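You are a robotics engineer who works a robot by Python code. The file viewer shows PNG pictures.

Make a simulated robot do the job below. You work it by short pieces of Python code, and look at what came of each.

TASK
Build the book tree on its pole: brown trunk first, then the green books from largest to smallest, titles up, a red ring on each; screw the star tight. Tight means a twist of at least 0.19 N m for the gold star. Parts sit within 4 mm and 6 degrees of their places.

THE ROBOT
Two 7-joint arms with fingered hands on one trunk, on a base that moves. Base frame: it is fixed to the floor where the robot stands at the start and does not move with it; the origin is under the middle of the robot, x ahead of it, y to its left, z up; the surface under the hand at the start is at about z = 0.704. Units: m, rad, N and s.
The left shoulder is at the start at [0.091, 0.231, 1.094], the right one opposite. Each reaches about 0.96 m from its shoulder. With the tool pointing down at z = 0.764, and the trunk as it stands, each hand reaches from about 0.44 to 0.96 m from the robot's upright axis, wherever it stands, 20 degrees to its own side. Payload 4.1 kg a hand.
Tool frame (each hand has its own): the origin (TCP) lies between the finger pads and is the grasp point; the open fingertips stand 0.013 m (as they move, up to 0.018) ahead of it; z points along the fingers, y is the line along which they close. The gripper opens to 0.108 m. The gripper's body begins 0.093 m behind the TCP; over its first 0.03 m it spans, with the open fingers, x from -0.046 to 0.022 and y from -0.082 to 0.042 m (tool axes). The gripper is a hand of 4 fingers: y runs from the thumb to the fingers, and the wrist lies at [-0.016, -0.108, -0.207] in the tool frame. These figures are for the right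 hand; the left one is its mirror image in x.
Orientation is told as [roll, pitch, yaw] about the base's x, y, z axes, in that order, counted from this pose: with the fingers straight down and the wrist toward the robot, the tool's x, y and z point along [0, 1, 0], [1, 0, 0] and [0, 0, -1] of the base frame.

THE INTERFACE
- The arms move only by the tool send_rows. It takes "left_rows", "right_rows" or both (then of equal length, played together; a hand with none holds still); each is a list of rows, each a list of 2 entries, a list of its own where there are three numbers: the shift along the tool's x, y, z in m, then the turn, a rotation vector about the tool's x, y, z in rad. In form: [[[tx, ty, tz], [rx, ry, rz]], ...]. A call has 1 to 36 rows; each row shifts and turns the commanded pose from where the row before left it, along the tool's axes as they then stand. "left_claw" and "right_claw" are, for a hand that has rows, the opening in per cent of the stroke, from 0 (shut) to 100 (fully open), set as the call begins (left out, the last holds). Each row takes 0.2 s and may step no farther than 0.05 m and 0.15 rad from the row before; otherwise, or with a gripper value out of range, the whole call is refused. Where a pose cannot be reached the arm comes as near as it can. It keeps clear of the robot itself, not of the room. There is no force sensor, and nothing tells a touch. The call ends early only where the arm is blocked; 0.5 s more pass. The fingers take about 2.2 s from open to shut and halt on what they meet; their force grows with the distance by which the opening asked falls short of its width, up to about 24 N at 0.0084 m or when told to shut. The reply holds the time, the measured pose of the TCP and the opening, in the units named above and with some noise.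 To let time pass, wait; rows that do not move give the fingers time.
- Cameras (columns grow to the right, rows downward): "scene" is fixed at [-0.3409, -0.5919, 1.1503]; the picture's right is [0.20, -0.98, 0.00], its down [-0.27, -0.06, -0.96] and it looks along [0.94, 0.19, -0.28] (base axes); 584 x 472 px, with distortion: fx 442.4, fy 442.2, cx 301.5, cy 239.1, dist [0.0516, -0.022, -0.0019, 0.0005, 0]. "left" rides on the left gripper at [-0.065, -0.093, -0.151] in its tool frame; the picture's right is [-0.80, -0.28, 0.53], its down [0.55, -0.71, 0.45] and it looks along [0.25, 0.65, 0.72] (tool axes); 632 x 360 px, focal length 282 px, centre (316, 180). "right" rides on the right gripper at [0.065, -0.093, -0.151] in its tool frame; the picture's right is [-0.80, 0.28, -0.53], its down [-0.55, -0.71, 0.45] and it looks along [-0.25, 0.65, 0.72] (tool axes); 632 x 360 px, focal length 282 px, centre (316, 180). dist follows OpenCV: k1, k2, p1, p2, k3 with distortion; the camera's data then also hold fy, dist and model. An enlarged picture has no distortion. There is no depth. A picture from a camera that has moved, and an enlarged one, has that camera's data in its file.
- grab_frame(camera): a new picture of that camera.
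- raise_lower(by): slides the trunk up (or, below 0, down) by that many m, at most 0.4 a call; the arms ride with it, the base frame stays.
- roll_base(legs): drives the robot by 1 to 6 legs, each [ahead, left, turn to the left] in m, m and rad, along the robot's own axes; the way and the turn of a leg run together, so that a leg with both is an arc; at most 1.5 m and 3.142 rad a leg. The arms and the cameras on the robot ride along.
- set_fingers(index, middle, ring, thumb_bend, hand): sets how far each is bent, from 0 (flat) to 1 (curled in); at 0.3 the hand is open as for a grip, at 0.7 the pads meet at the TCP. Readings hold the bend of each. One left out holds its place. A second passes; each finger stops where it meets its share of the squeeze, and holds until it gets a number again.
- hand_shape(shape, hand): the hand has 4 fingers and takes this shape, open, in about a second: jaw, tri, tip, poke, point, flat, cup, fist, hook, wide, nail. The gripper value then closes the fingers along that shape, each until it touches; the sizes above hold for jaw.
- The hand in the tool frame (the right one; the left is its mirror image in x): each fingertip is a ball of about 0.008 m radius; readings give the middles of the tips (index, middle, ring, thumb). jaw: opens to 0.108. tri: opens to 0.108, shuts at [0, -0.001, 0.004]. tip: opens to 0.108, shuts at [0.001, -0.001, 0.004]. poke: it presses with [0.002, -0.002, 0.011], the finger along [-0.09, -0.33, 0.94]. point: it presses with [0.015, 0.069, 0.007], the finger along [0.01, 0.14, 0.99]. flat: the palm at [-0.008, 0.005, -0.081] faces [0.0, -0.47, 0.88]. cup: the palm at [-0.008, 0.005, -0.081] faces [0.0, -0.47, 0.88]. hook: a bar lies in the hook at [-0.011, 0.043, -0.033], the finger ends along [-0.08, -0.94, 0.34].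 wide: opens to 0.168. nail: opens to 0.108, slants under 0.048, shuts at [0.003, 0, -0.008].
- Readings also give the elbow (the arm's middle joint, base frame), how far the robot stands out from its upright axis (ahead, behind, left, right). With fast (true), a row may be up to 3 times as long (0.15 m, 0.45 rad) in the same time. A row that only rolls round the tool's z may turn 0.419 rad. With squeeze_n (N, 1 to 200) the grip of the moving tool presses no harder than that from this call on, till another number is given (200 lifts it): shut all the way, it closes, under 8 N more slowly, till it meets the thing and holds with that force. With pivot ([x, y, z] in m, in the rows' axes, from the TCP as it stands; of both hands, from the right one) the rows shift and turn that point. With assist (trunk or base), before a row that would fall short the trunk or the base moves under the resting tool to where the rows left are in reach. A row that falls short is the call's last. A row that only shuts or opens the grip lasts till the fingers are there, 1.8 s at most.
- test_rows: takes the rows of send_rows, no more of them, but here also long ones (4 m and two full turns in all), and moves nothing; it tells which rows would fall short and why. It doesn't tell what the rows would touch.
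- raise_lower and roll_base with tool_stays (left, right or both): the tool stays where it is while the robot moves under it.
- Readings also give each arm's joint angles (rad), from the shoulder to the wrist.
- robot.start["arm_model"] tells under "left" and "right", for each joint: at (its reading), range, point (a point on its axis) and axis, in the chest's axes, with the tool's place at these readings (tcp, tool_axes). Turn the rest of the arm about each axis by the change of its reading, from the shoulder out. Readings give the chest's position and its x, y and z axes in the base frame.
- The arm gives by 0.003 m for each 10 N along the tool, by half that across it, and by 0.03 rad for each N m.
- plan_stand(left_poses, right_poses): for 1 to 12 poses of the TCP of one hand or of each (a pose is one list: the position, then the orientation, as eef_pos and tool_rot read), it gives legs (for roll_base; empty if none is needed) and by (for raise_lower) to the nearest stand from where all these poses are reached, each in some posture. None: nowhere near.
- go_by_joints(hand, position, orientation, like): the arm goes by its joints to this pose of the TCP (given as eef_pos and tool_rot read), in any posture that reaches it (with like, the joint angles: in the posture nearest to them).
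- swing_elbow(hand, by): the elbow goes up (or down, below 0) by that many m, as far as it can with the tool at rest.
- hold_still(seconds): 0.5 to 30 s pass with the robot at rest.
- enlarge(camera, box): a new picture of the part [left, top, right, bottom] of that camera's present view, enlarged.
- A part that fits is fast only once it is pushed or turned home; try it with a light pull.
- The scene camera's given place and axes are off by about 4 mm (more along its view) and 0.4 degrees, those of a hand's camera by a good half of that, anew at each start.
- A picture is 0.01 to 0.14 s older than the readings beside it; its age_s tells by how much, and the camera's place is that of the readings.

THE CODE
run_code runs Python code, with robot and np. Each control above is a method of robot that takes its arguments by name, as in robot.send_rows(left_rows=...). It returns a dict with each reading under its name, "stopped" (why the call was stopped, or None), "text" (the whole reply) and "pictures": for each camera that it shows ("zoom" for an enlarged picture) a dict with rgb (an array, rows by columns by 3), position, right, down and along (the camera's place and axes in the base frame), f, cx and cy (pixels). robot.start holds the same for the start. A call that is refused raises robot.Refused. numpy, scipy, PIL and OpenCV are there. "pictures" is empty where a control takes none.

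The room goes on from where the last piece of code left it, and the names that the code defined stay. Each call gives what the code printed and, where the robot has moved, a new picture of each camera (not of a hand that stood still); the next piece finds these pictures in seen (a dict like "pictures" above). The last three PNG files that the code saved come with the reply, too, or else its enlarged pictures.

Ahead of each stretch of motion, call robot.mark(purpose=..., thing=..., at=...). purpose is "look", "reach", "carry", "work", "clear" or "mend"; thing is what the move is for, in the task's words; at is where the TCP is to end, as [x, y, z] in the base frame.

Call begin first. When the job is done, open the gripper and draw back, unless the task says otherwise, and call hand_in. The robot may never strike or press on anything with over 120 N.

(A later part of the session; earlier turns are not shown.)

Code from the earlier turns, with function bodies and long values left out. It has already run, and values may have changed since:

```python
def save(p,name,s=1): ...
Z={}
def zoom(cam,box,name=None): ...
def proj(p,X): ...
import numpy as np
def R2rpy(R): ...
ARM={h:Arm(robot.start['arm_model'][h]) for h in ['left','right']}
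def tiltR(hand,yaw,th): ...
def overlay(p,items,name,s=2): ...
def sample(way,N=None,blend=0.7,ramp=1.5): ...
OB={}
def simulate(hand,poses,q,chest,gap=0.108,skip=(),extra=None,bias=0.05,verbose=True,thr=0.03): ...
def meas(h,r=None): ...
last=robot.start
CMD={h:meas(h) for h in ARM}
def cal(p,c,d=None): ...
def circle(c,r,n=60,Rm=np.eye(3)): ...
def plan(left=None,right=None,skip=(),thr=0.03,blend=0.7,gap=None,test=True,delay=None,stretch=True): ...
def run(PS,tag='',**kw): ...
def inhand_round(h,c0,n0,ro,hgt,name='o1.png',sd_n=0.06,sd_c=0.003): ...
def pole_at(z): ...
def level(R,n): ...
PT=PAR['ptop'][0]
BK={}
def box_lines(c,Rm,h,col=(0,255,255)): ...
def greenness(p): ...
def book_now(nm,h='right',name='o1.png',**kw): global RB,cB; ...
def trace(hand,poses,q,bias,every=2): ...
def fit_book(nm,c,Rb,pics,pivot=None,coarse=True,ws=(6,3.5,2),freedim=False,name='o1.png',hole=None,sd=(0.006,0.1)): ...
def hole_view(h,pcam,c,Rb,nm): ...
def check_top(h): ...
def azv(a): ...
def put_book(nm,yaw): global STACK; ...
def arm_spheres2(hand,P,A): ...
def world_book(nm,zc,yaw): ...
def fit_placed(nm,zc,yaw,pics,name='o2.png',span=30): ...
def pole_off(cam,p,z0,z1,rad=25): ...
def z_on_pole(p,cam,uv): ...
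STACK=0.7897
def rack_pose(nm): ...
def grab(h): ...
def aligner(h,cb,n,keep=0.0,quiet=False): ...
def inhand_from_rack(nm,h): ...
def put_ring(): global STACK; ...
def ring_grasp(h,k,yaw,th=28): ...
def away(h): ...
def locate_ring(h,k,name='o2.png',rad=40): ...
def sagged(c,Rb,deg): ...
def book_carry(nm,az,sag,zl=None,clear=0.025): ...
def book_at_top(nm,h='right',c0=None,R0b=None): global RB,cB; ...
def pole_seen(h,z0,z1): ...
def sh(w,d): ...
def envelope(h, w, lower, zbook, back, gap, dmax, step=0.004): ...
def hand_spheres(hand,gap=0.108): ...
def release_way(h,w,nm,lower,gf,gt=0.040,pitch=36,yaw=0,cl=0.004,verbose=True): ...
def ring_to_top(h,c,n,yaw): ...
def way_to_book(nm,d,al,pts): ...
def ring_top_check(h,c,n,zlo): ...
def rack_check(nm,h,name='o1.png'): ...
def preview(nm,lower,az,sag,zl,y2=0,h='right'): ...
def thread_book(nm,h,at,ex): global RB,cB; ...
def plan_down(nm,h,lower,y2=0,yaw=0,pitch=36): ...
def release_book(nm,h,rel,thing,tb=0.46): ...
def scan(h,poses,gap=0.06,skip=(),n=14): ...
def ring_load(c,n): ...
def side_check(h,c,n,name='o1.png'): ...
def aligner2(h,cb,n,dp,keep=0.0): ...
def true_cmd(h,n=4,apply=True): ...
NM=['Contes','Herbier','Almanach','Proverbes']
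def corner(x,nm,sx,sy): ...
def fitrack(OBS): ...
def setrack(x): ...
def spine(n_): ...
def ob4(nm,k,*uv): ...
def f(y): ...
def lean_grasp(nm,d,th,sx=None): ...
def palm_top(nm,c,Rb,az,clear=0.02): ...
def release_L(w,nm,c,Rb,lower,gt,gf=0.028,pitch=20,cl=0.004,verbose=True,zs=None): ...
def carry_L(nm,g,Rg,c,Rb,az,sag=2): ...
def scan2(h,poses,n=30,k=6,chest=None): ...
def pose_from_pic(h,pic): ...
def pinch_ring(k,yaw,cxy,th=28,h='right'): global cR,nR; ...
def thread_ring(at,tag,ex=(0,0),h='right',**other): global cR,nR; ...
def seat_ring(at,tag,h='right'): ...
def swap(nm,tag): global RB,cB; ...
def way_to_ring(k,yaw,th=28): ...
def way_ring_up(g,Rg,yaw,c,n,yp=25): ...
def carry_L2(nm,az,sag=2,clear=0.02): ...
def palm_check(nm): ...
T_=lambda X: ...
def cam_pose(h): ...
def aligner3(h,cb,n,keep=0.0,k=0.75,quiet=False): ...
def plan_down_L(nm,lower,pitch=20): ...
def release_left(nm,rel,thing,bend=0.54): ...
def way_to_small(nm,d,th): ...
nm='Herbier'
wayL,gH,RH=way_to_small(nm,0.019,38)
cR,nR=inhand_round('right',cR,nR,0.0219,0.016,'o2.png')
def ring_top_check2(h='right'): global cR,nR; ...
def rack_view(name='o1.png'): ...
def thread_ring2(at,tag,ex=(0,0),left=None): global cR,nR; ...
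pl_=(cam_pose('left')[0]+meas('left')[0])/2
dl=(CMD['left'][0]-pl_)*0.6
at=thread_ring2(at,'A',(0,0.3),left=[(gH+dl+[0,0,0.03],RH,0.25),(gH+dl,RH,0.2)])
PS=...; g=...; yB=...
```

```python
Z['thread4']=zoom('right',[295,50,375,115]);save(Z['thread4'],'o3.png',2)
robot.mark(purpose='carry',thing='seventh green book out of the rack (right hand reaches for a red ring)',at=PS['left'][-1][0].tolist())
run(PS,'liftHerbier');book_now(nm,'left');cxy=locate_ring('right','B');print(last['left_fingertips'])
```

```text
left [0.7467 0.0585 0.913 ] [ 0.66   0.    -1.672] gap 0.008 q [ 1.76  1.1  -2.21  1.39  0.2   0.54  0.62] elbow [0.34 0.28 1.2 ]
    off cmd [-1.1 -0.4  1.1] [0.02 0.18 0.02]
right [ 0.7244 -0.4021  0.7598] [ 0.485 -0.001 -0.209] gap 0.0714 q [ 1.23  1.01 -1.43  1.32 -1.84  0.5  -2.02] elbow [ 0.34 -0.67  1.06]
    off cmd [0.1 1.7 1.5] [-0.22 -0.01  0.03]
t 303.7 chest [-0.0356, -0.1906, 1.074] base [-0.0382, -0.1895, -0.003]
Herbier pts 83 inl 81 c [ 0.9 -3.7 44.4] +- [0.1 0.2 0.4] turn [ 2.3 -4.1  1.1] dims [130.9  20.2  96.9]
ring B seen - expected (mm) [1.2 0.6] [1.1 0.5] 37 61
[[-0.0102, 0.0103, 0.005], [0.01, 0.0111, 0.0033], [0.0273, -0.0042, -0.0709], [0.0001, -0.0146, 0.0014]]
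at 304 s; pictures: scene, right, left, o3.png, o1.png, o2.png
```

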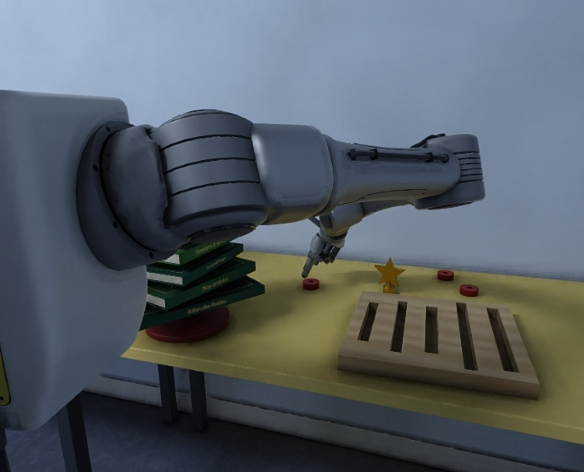

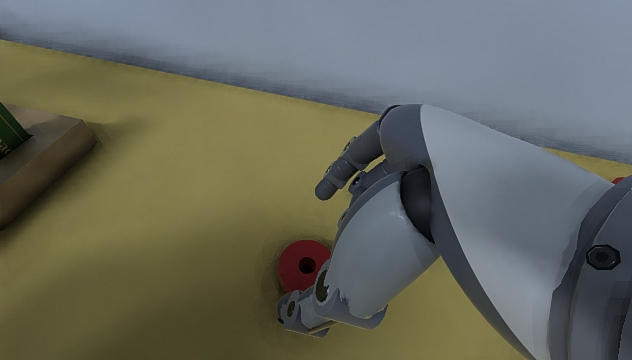

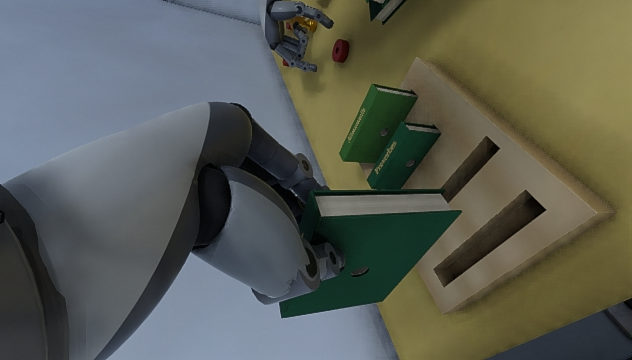

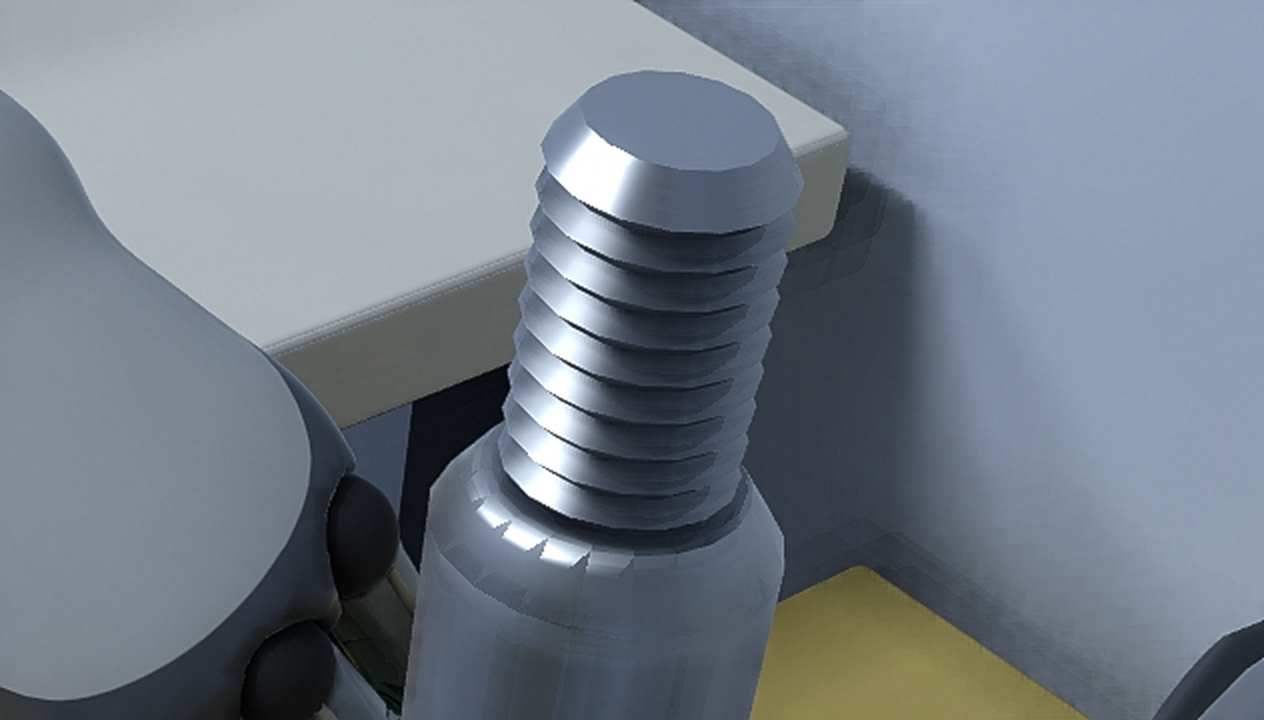

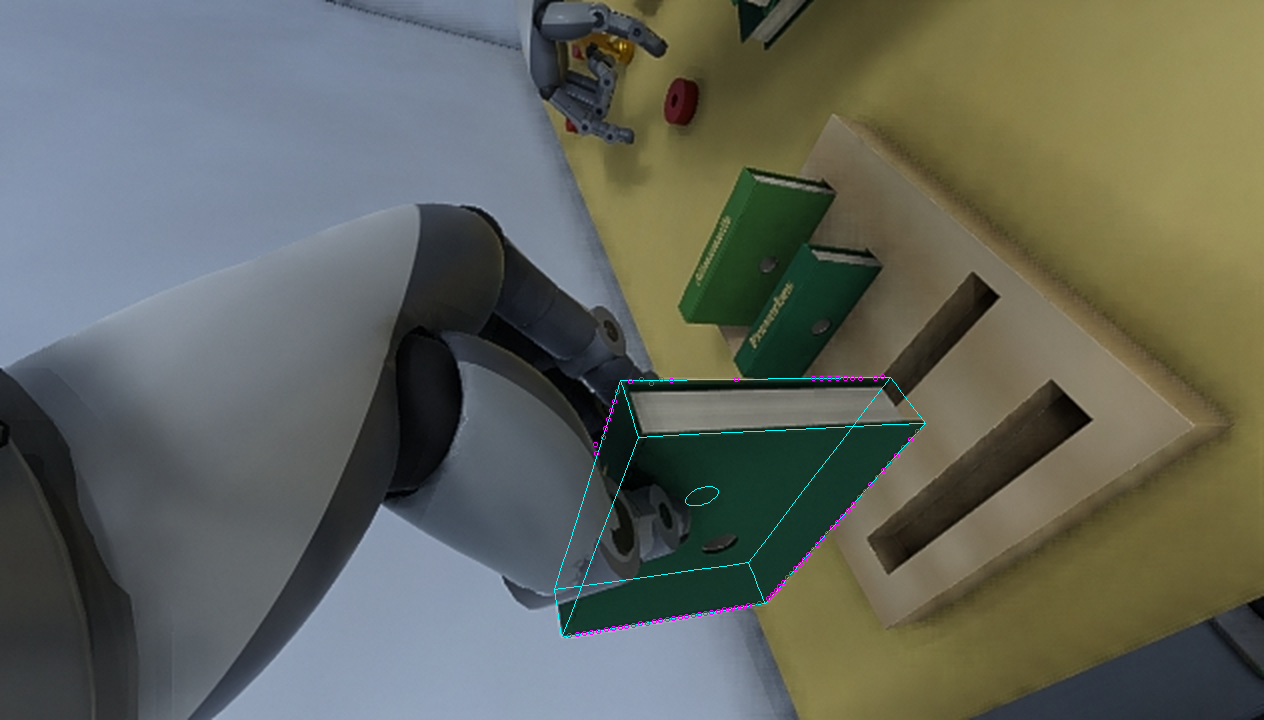

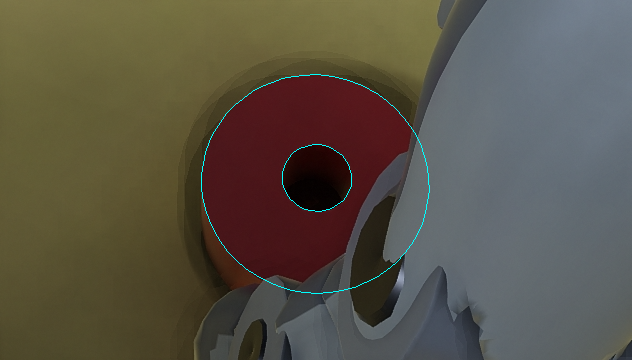

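```python
robot.mark(purpose='reach',thing='red ring',at=g.tolist())
pinch_ring('B',yB,cxy);print(last['left_fingertips'],last['left_finger_gap'])
def plan_carry(nm,az,sag,wait=True):
    wayL,cE,RE=carry_L2(nm,az,sag);p0,R_=CMD['right']
    W_=(np.array([0.51,-0.37,1.13]),level(tiltR('right',15,28),nR),0.8)
    wayR=[(p0+[0,0,0.04],R_,0.45),(np.r_[(p0*0.75+W_[0]*0.25)[:2],0.90],level(tiltR('right',3,28),nR)),W_]
    PS=plan(left=wayL,right=wayR if wait else None,thr=0.05,skip=['table']);return PS,cE,RE
book_now(nm,'left',coarse=False);PS,cE,RE=plan_carry(nm,-97,3.5)
```

```text
right 7 rows err 0.0000 margin 0.94 maxdq 0.01 end q [ 1.17  0.96 -1.44  1.24 -1.83  0.43 -2.07] elbow [ 0.35 -0.66  1.03]
     []
arm-arm 0.317 at 0
right [ 0.727  -0.4055  0.7175] [ 0.484  0.003 -0.21 ] gap 0.063 q [ 1.17  0.97 -1.44  1.24 -1.84  0.44 -2.06] elbow [ 0.35 -0.66  1.03]
    off cmd [ 1.5 -2.3 -0.8] [-0.23  0.22 -0.03]
t 305.4 chest [-0.0356, -0.1906, 1.074] base [-0.0382, -0.1895, -0.003]
ring B seen - expected (mm) [0.3 0.8] [0.3 0.7] 45 61
fix [-1.2  0.7  0.3]
right [ 0.725  -0.4047  0.72  ] [ 0.483  0.002 -0.21 ] gap 0.0384 q [ 1.17  0.97 -1.44  1.25 -1.86  0.44 -2.04] elbow [ 0.35 -0.67  1.03]
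    off cmd [ 0.8 -2.1  1.3] [-0.3   0.18 -0.03]
t 306.9 chest [-0.0356, -0.1906, 1.074] base [-0.0382, -0.1895, -0.003]
[[-0.0004, 0.0239, 0.0044], [-0.009, -0.0042, -0.0497], [-0.0268, -0.0067, -0.0596], [-0.0018, -0.0299, 0.0029]]
right top centre [ 1.8 -2.  -1.7] n [ 0.4682  0.0024 -0.8836] tilt from prior 0.2 deg inliers 55 41
[[-0.0087, 0.0097, 0.0048], [0.0101, 0.0106, 0.0046], [0.0273, -0.0042, -0.0709], [0.0001, -0.0146, 0.0014]] 0.008
Herbier pts 88 inl 83 c [-1.4 -4.3 45.1] +- [0.1 0.2 0.3] turn [ 1.1 -3.3  0.1] dims [130.9  20.2  96.9]
left 20 rows err 0.0000 margin 0.36 maxdq 0.13 end q [ 1.46  1.16 -1.73  2.09  1.16  1.29  0.46] elbow [0.32 0.31 1.14]
     [('load', 'pole', 0.021, 19), ('hand', 'pole', 0.031, 19)]
right 20 rows err 0.0000 margin 0.49 maxdq 0.10 end q [ 1.58  1.48 -1.12  1.81 -1.14  1.03 -2.51] elbow [ 0.22 -0.74  1.21]
     []
arm-arm 0.099 at 19
every row is in reach
at 307 s; pictures: scene, right, o2.png, o1.png
```

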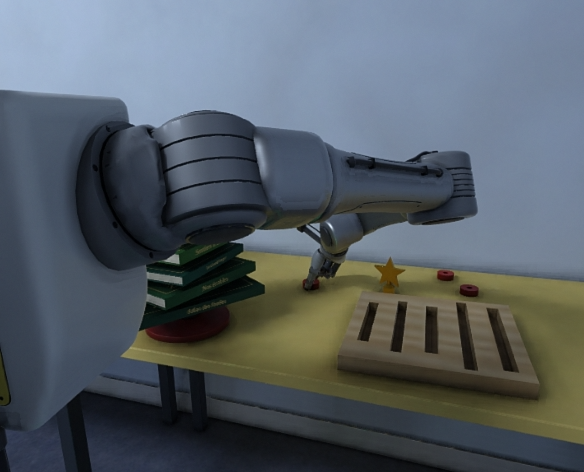

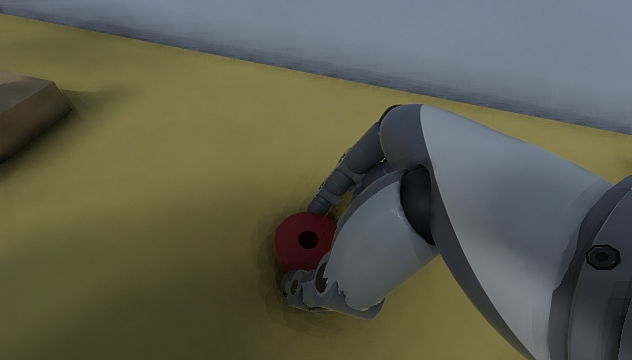

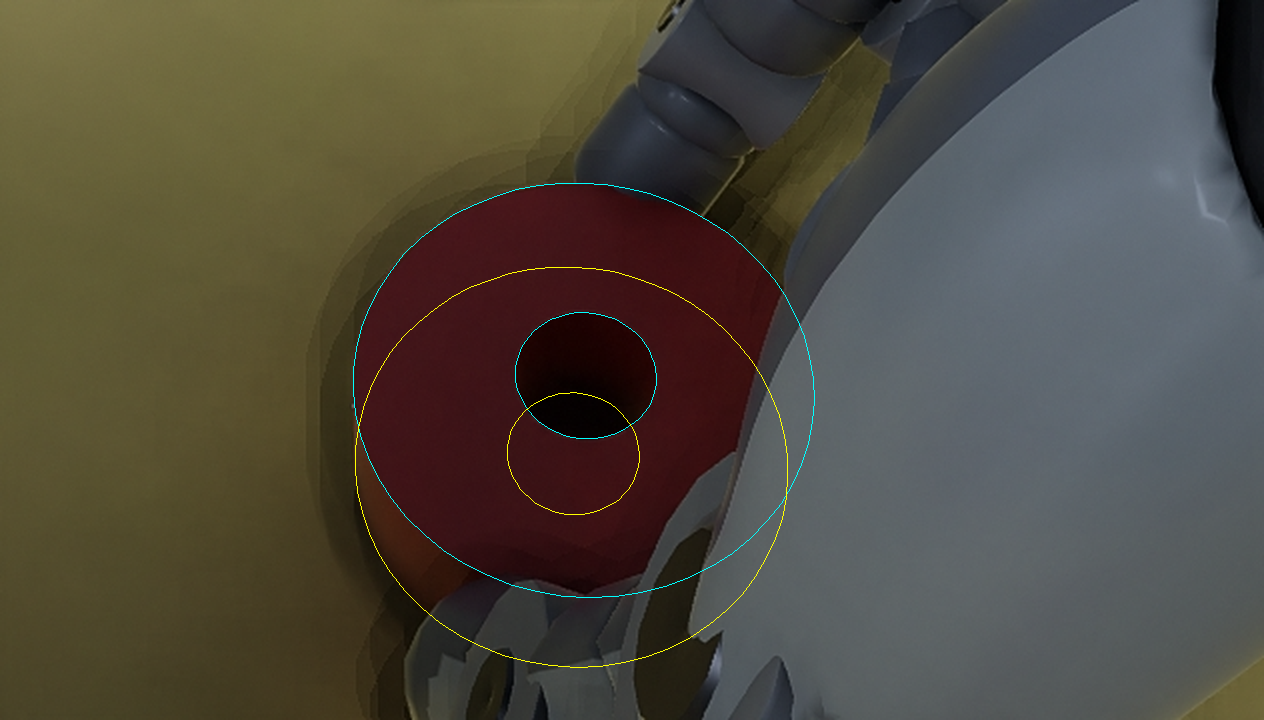

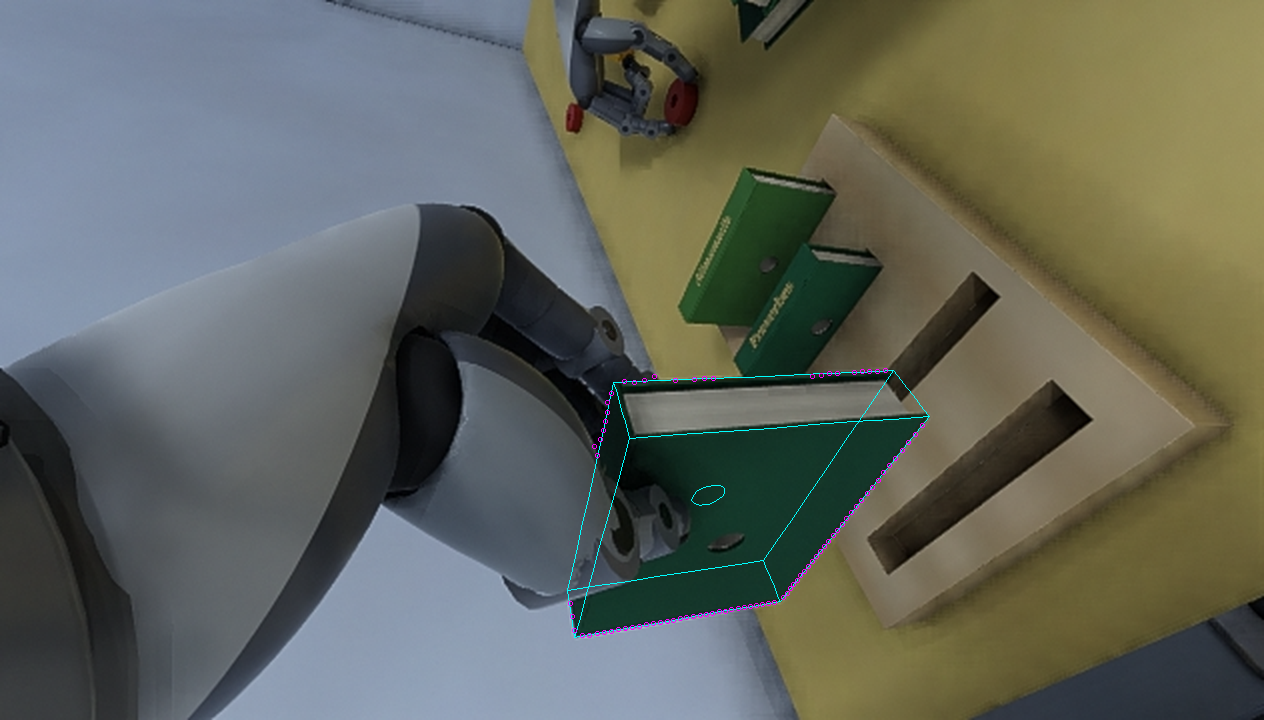

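```python
robot.mark(purpose='carry',thing='seventh green book to the pole top, title up (right hand brings the next ring)',at=PS['left'][-1][0].tolist())
run(PS,'carry'+nm);cB,RB=cE,RE;book_now(nm,'left');book_now(nm,'left',coarse=False);print(last['left_fingertips']);_=palm_check(nm)
at=aligner3('left',cB-RB[:,1]*BK[nm]['t']/2,RB[:,1])
```

```text
left [ 0.4798 -0.1302  1.1395] [-2.932 -1.45   1.239] gap 0.0078 q [ 1.48  1.17 -1.76  2.1   1.16  1.31  0.44] elbow [0.32 0.31 1.14]
    off cmd [-0.1  0.1  0.6] [ 0.04 -0.08  0.  ]
right [ 0.5108 -0.3708  1.1313] [ 0.481 -0.001  0.263] gap 0.0352 q [ 1.58  1.47 -1.1   1.81 -1.16  1.05 -2.5 ] elbow [ 0.22 -0.75  1.2 ]
    off cmd [ 0.8 -0.8  1.3] [-0.37 -0.02  0.07]
t 312.1 chest [-0.0365, -0.1901, 1.0722] base [-0.0382, -0.1895, -0.003]
Herbier pts 85 inl 76 c [-0.1 -6.4 44.8] +- [0.2 0.2 0.4] turn [-1.   0.4 -2.8] dims [130.9  20.2  96.9]
Herbier pts 88 inl 76 c [-0.1 -6.3 45. ] +- [0.2 0.2 0.4] turn [-0.   0.1 -0.1] dims [130.9  20.2  96.9]
[[-0.0069, 0.011, 0.0055], [0.0114, 0.0109, 0.0036], [0.0273, -0.0042, -0.0709], [0.0001, -0.0146, 0.0014]]
left cam: right [-0.87 -0.46 -0.2 ] down [ 0.46 -0.59 -0.66] px/mm 8.9 | right cam: right [ 0.52 -0.85  0.1 ] down [-0.61 -0.45 -0.65] px/mm 7.9
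left pole offset 1.66 mm along [0.98 0.2 ] width 12.0
right pole offset -0.65 mm along [-0.98  0.2 ] width 12.0
left aim - CMD (mm) [-0.2 -0.2  0.2]  reading - aim [0.  0.3 0.4]
hole off axis (mm) [ 0.7 -0.3] z 1.1284 tilt 3.0 deg
hole off axis (mm) [0.3 0.3] z 1.1259 tilt 3.0 deg CMD-pose [ 0.5 -0.7  2. ]
at 312 s; pictures: scene, right, left, o1.png, o2.png
```

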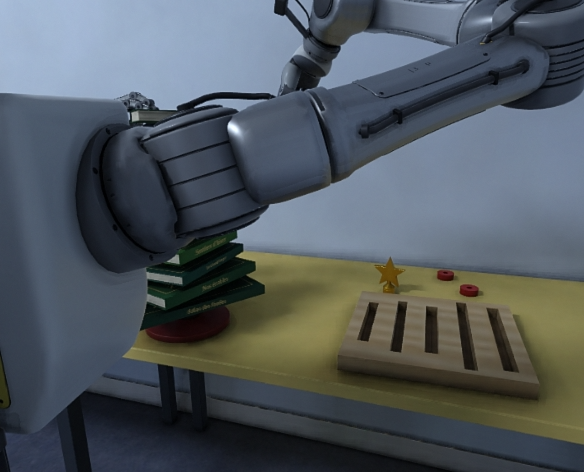

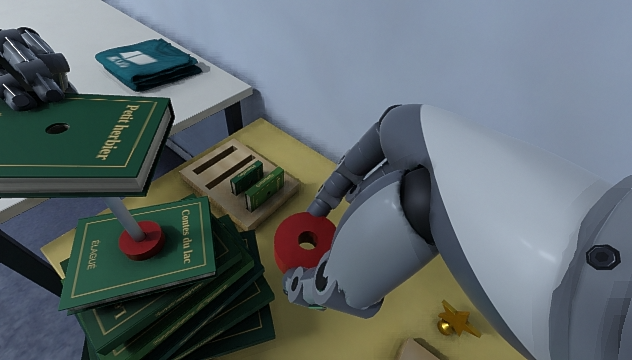

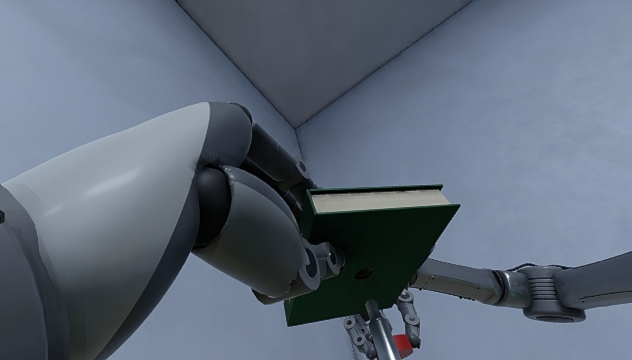

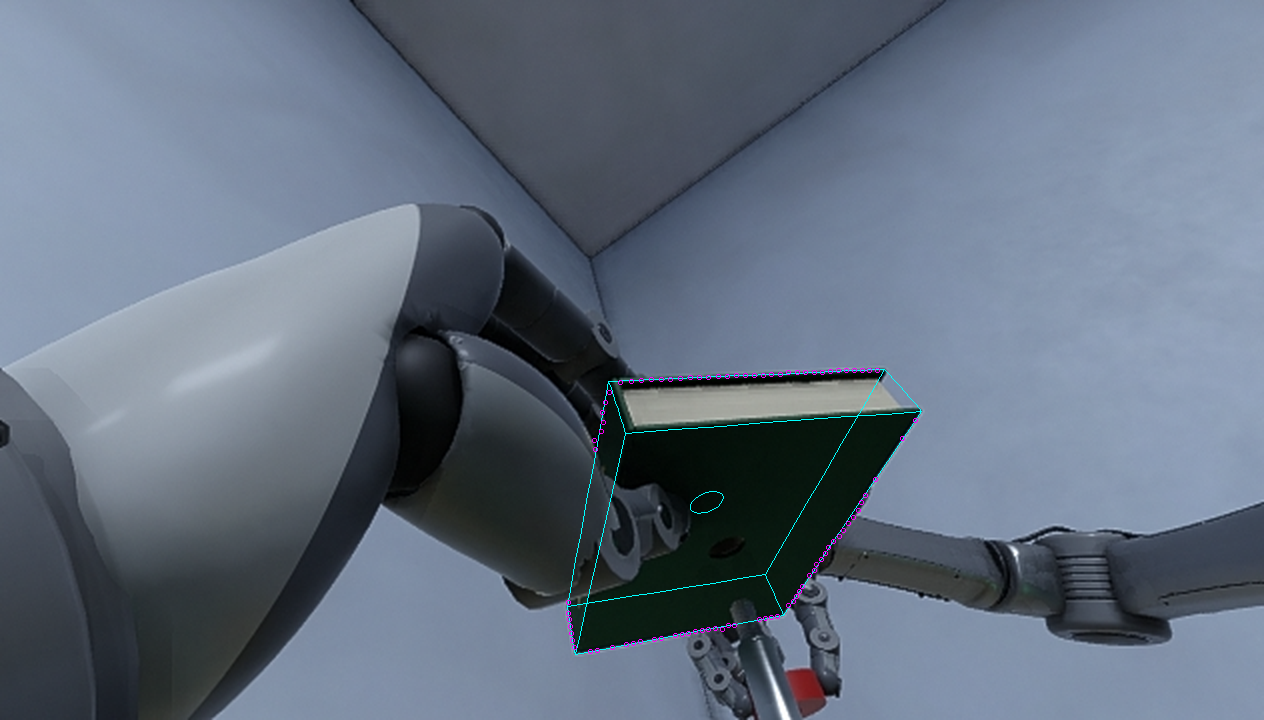

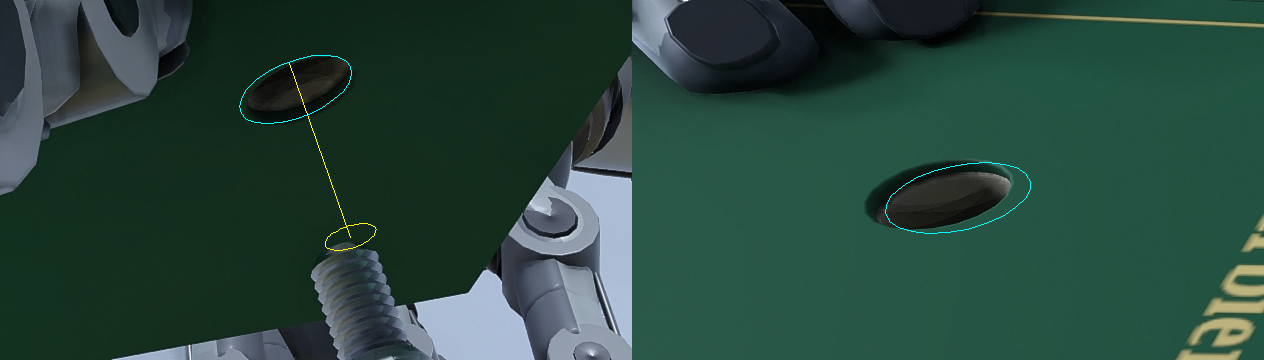

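```python
def thread_book_L(nm,at,ex,thing):
    ex=np.array(ex,float);zin=max(PT-0.045,STACK+0.034)
    robot.mark(purpose='carry',thing=thing+' down the pole',at=at(STACK+0.03)[0].tolist())
    w=[sh(at(PT+0.007,0.1),ex),sh(at(max(PT-0.02,zin),0.14),ex)]+([sh(at(zin,0.3),ex)] if zin<PT-0.02 else [])
    PS=plan(left=w,blend=0.3,test=False,thr=0.02);run(PS,'in'+nm);book_now(nm,'left',coarse=False)
thread_book_L(nm,at,(1.3,0),'seventh green book');PS,rel=plan_down_L(nm,['pContes','pFoug'])
```

```text
left 12 rows err 0.0000 margin 0.43 maxdq 0.02 end q [ 1.39  1.09 -1.8   2.    1.04  1.37  0.4 ] elbow [0.34 0.3  1.1 ]
     [('load', 'pole', -0.017, 8)]
arm-arm 0.096 at 4
left [ 0.4796 -0.1308  1.0754] [ 2.997 -1.467  1.596] gap 0.007 q [ 1.38  1.1  -1.8   2.02  1.03  1.37  0.38] elbow [0.33 0.3  1.1 ]
    off cmd [-0.7 -0.3 -0.3] [0.06 0.45 0.29]
t 315.0 chest [-0.0358, -0.1903, 1.0773] base [-0.0382, -0.1895, -0.003]
Herbier pts 88 inl 79 c [ 0.8 -6.7 45.9] +- [0.1 0.2 0.3] turn [-0.2  1.9  3.5] dims [130.9  20.2  96.9]
hole off axis (mm) [ 1.7 -0.9] z 1.0624 tilt 1.4 deg CMD-pose [ 1.4 -0.9  1.4]
underside above ring (mm) [32, 23, 19, 13, 5, 0, -1] pole room [26, 30, 31, 32, 44, 52, 76] grip depth 0.026
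left 5 rows err 0.0000 margin 0.52 maxdq 0.02 end q [ 1.31  1.04 -1.82  1.95  0.99  1.41  0.37] elbow [0.34 0.3  1.08]
     []
arm-arm 0.108 at 0
every row is in reach
left 11 rows err 0.0000 margin 0.55 maxdq 0.04 end q [ 1.41  1.2  -1.95  1.9   0.79  1.28  0.56] elbow [0.31 0.33 1.12]
     [('hand', 'pContes', 0.004, 6), ('hand', 'pring0.971', 0.02, 2), ('hand', 'pole', 0.027, 0)]
at 315 s; pictures: scene, left, o1.png
```

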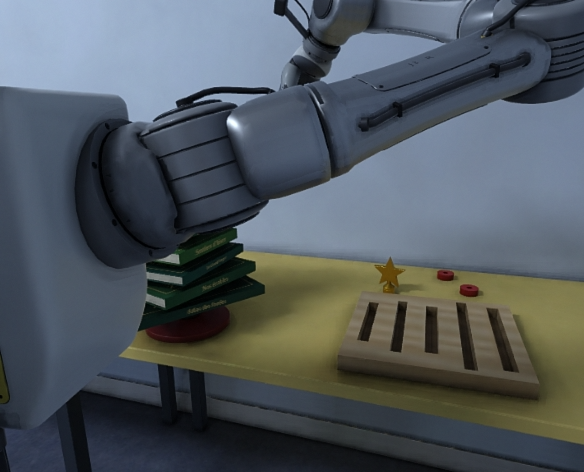

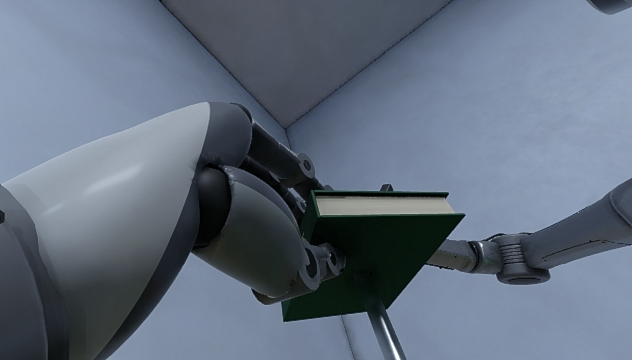

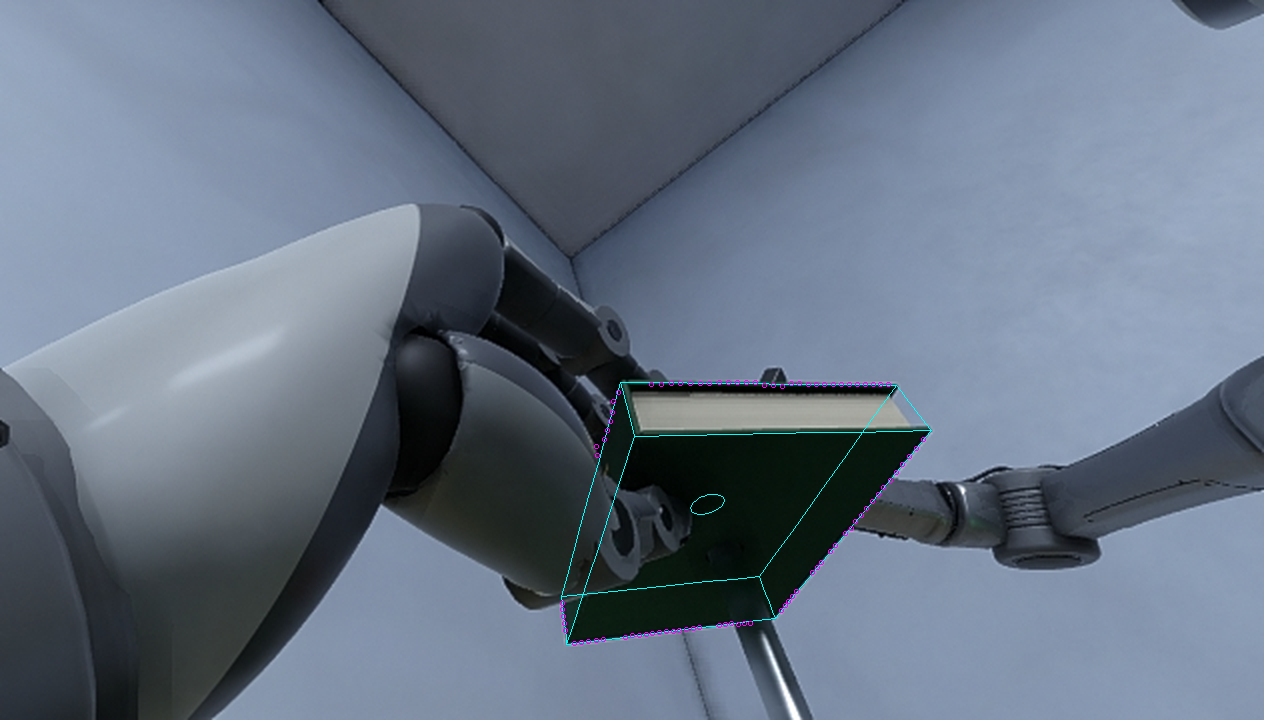

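```python
def finish_book_L(nm,PS,rel,thing):
    run(PS,'down'+nm);p,R=cam_pose('left');Rw=R@RB;y0=np.degrees(np.arctan2(Rw[1,0],Rw[0,0]));print('yaw',y0,'underside over ring %.1f'%(((p+R@cB)[2]-BK[nm]['t']/2-STACK)*1000))
    release_left(nm,rel,thing);return fit_placed(nm,STACK+BK[nm]['t']/2,y0,[grab('left'),grab('right')])
y,_=finish_book_L(nm,PS,rel,'seventh green book')
```

```text
left [ 0.4803 -0.1305  1.0271] [ 3.136 -1.47   1.454] gap 0.008 q [ 1.32  1.05 -1.84  1.96  0.99  1.42  0.36] elbow [0.34 0.29 1.07]
    off cmd [ 0.7 -0.6 -0.3] [-0.03 -0.06  0.08]
t 316.5 chest [-0.0373, -0.191, 1.0727] base [-0.0382, -0.1895, -0.003]
yaw 130.08409402918207 underside over ring 26.2
[[-0.0106, 0.0276, 0.0046], [0.0129, 0.0287, 0.0049], [0.0273, -0.0042, -0.0709], [0.0001, -0.0161, 0.0027]]
left 11 rows err 0.0000 margin 0.55 maxdq 0.04 end q [ 1.44  1.2  -1.98  1.9   0.8   1.29  0.55] elbow [0.31 0.33 1.13]
     []
arm-arm 0.219 at 0
left [ 0.4866 -0.0772  0.9968] [-0.019 -1.321 -1.673] gap 0.0298 q [ 1.45  1.22 -2.    1.92  0.81  1.3   0.54] elbow [0.3  0.33 1.13]
    off cmd [ 0.4 -1.   1.3] [0.09 0.23 0.17]
t 320.5 chest [-0.0373, -0.1907, 1.0718] base [-0.0382, -0.1895, -0.003]
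Herbier pts 59 inl 38 c [ 469.2 -174.1  998.1] +- [0.2 0.5 0.5] turn [-1.4  0.5 -5.8] dims [130.9  20.2  96.9]
yaw 133.3 tilt 1.5  z off 1.3 mm
at 321 s; pictures: scene, left, o2.png
```

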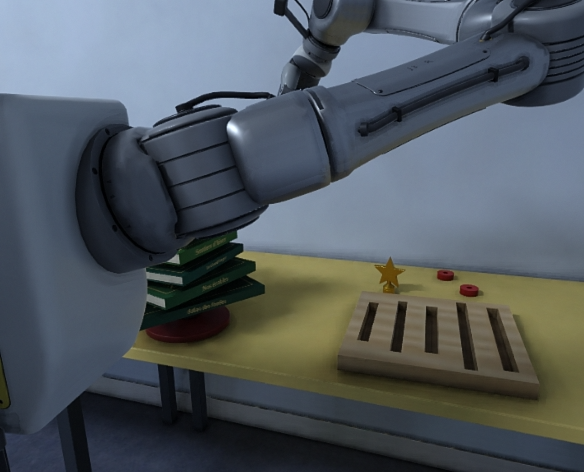

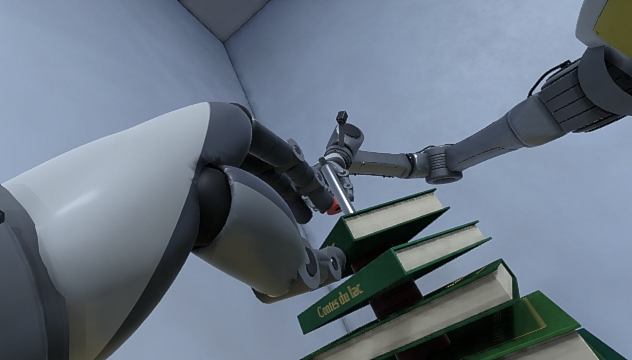

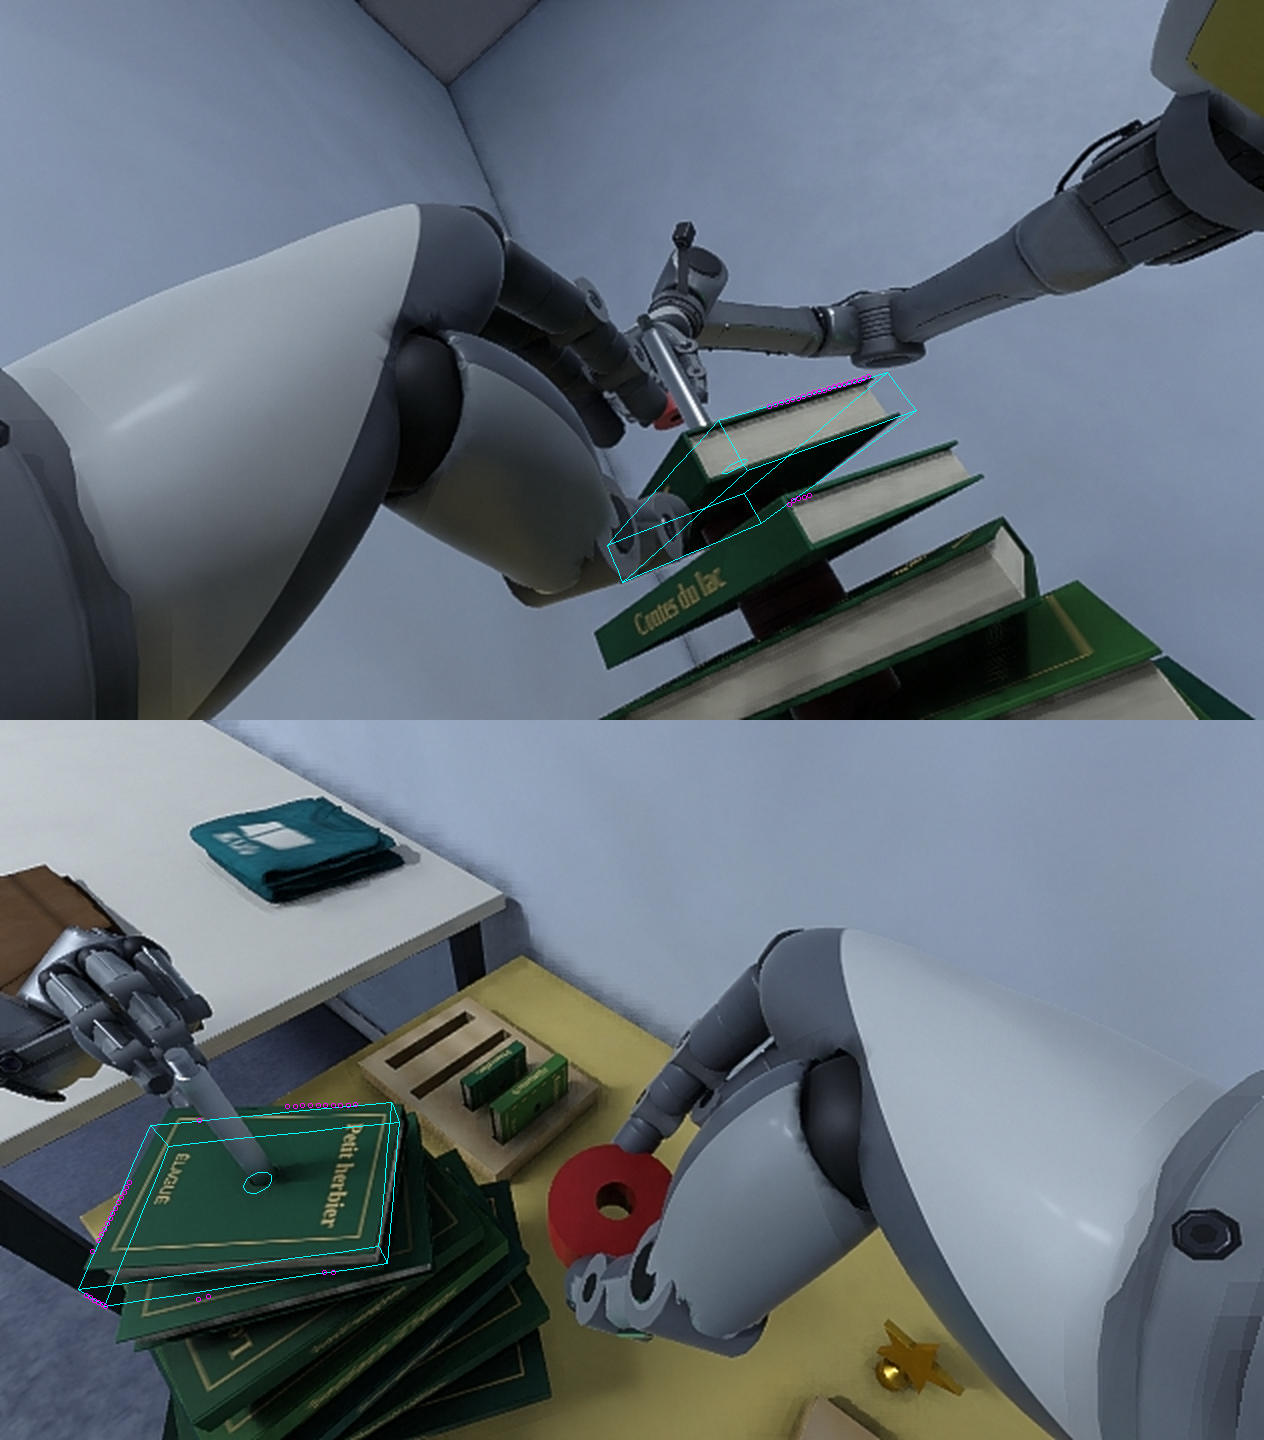

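```python
c,Rb=fit_book(nm,*world_book(nm,STACK+BK[nm]['t']/2,126),[grab('left'),grab('right')],coarse=False,name='o1.png',ws=(4,2.5,2));y=np.degrees(np.arctan2(Rb[1,0],Rb[0,0]));print(y,np.degrees(np.arccos(Rb[2,1])),(c[2]-STACK-BK[nm]['t']/2)*1000)
put_book(nm,y);print(STACK)
ch=np.array(last['chest position']);qL=np.array(last['left_joint angles'])
for th,d in((30,0.016),(36,0.016),(42,0.017)):
    wayL,gH,RH=way_to_small('Almanach',d,th);print(th,lean_grasp('Almanach',d,th)[2])
    q,_=simulate('left',sample([CMD['left']]+wayL+[(gH,RH,0.3)]),qL,ch,gap=0.036,bias=0.002,thr=0.05)
```

```text
Herbier pts 127 inl 114 c [ 473.5 -173.1  998.6] +- [0.2 0.2 0.3] turn [-0.  -0.8  0.9] dims [130.9  20.2  96.9]
126.92979778053108 0.796676732603501 1.7827806597480664
1.0069446117619099
30 [ 0.     -0.0005  0.0325]
left 19 rows err 0.0000 margin 0.28 maxdq 0.11 end q [ 1.65  0.69 -2.2   1.32  0.36  0.31  0.68] elbow [0.42 0.16 1.14]
     [('hand', 'Almanach', 0.008, 18), ('hand', 'Proverbes', 0.012, 18), ('hand', 'pHerbier', 0.015, 0), ('hand', 'rackL', 0.03, 18), ('hand', 'pContes', 0.033, 0)]
36 [ 0.     -0.0005  0.0345]
left 19 rows err 0.0000 margin 0.38 maxdq 0.14 end q [ 1.57  0.75 -2.07  1.43  0.37  0.14  0.51] elbow [0.41 0.18 1.12]
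     [('hand', 'Almanach', 0.008, 17), ('hand', 'Proverbes', 0.012, 18), ('hand', 'pHerbier', 0.015, 0), ('hand', 'rackL', 0.03, 18), ('hand', 'pContes', 0.033, 0), ('hand', 'pErables', 0.04, 18), ('hand', 'pAtlas', 0.048, 18)]
42 [ 0.     -0.0005  0.0359]
left 20 rows err 0.0000 margin 0.46 maxdq 0.15 end q [ 1.45  0.81 -1.9   1.52  0.37 -0.    0.32] elbow [0.4  0.21 1.09]
     [('hand', 'Almanach', 0.008, 18), ('hand', 'Proverbes', 0.011, 19), ('hand', 'pHerbier', 0.015, 0), ('hand', 'pErables', 0.027, 19), ('hand', 'rackL', 0.028, 19), ('hand', 'pContes', 0.033, 0), ('hand', 'pAtlas', 0.04, 19), ('hand', 'pVerger', 0.04, 18), ('hand', 'pFoug', 0.05, 0)]
at 321 s; pictures: o1.png
```

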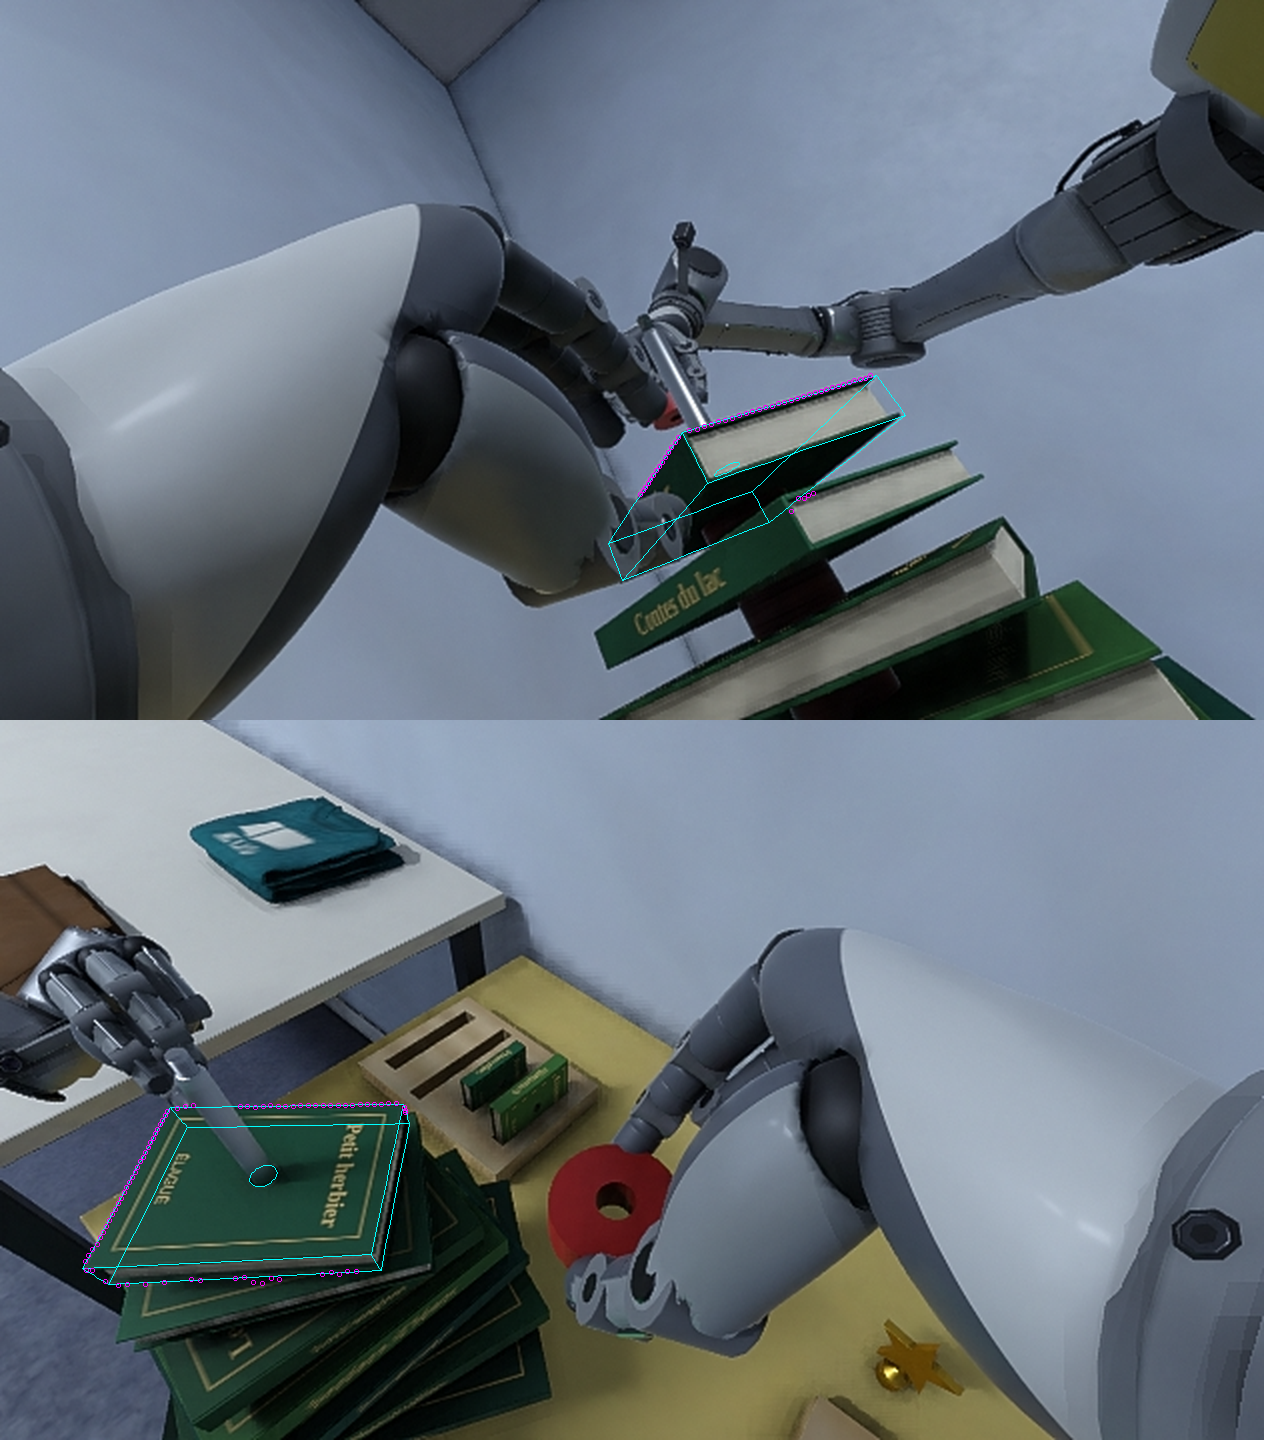

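```python
STACK+=0.0012
def reach(h,p,R,chest,q0):
    q,e,P=ARM[h].ik(p,R,np.array(q0),chest,it=80,bias=0.01);return q,e,P
q0=[1.1,1.0,-1.44,1.1,-2.0,0.5,-1.8]
for dch in ([0,0,0],[0,0,-0.08],[0,0,-0.15],[0.06,-0.04,0],[0.1,-0.06,0]):
    print('chest shift',dch)
    for k in 'IH':
        out=[]
        for yaw in (-75,-60,-45,-30):
            g,Rg=ring_grasp('right',k,yaw);q,e,P=reach('right',g,Rg,ch+dch,q0);q2,e2,_=reach('right',g+[0,0,0.1],Rg,ch+dch,q)
            out.append('%d: e%.0f j4 %.2f j5 %.1f j6 %.2f'%(yaw,e*1000,q[3],q[4],q[5]))
        print('  ',k,' | '.join(out))
P=[ring_grasp('right','I',-45),ring_grasp('right','H',-55)]
r=robot.plan_stand(right_poses=[list(map(float,np.r_[p,R2rpy(R)])) for p,R in P]);print(r['text'])
```

```text
chest shift [0, 0, 0]
   I -75: e0 j4 0.75 j5 -2.1 j6 0.69 | -60: e0 j4 0.68 j5 -1.7 j6 0.48 | -45: e0 j4 0.53 j5 -1.2 j6 0.47 | -30: e116 j4 0.91 j5 -1.5 j6 0.10
   H -75: e19 j4 0.24 j5 -2.9 j6 0.71 | -60: e20 j4 0.20 j5 -2.9 j6 0.60 | -45: e66 j4 0.55 j5 -1.4 j6 0.32 | -30: e111 j4 0.71 j5 -1.4 j6 0.11
chest shift [0, 0, -0.08]
   I -75: e0 j4 0.88 j5 -2.0 j6 0.81 | -60: e0 j4 0.82 j5 -1.7 j6 0.60 | -45: e0 j4 0.69 j5 -1.3 j6 0.54 | -30: e102 j4 1.03 j5 -1.5 j6 0.24
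   H -75: e4 j4 0.05 j5 -2.9 j6 0.73 | -60: e5 j4 0.22 j5 -0.2 j6 0.51 | -45: e28 j4 0.42 j5 -0.7 j6 0.44 | -30: e168 j4 0.79 j5 -1.7 j6 0.16
chest shift [0, 0, -0.15]
   I -75: e0 j4 0.93 j5 -2.0 j6 0.90 | -60: e0 j4 0.87 j5 -1.7 j6 0.70 | -45: e0 j4 0.75 j5 -1.3 j6 0.64 | -30: e104 j4 1.10 j5 -1.7 j6 0.43
   H -75: e0 j4 0.17 j5 -1.9 j6 0.83 | -60: e0 j4 0.12 j5 -1.5 j6 0.72 | -45: e12 j4 0.17 j5 -0.7 j6 0.67 | -30: e170 j4 0.88 j5 -1.7 j6 0.24
chest shift [0.06, -0.04, 0]
   I -75: e0 j4 1.20 j5 -2.3 j6 0.85 | -60: e0 j4 1.15 j5 -2.1 j6 0.57 | -45: e0 j4 1.02 j5 -1.5 j6 0.33 | -30: e64 j4 1.13 j5 -1.5 j6 0.11
   H -75: e0 j4 0.74 j5 -2.2 j6 0.81 | -60: e0 j4 0.72 j5 -1.9 j6 0.58 | -45: e0 j4 0.60 j5 -1.4 j6 0.45 | -30: e80 j4 0.86 j5 -1.5 j6 0.22
chest shift [0.1, -0.06, 0]
   I -75: e0 j4 1.38 j5 -2.2 j6 0.67 | -60: e0 j4 1.37 j5 -2.3 j6 0.65 | -45: e0 j4 1.25 j5 -1.9 j6 0.34 | -30: e0 j4 1.12 j5 -1.1 j6 0.32
   H -75: e0 j4 1.04 j5 -2.3 j6 0.92 | -60: e0 j4 1.02 j5 -2.2 j6 0.66 | -45: e0 j4 0.92 j5 -1.7 j6 0.43 | -30: e0 j4 0.77 j5 -1.2 j6 0.46
legs: [[0.15, -0.075, 0.0]]
by: 0.0
at 321 s; pictures: scene
```

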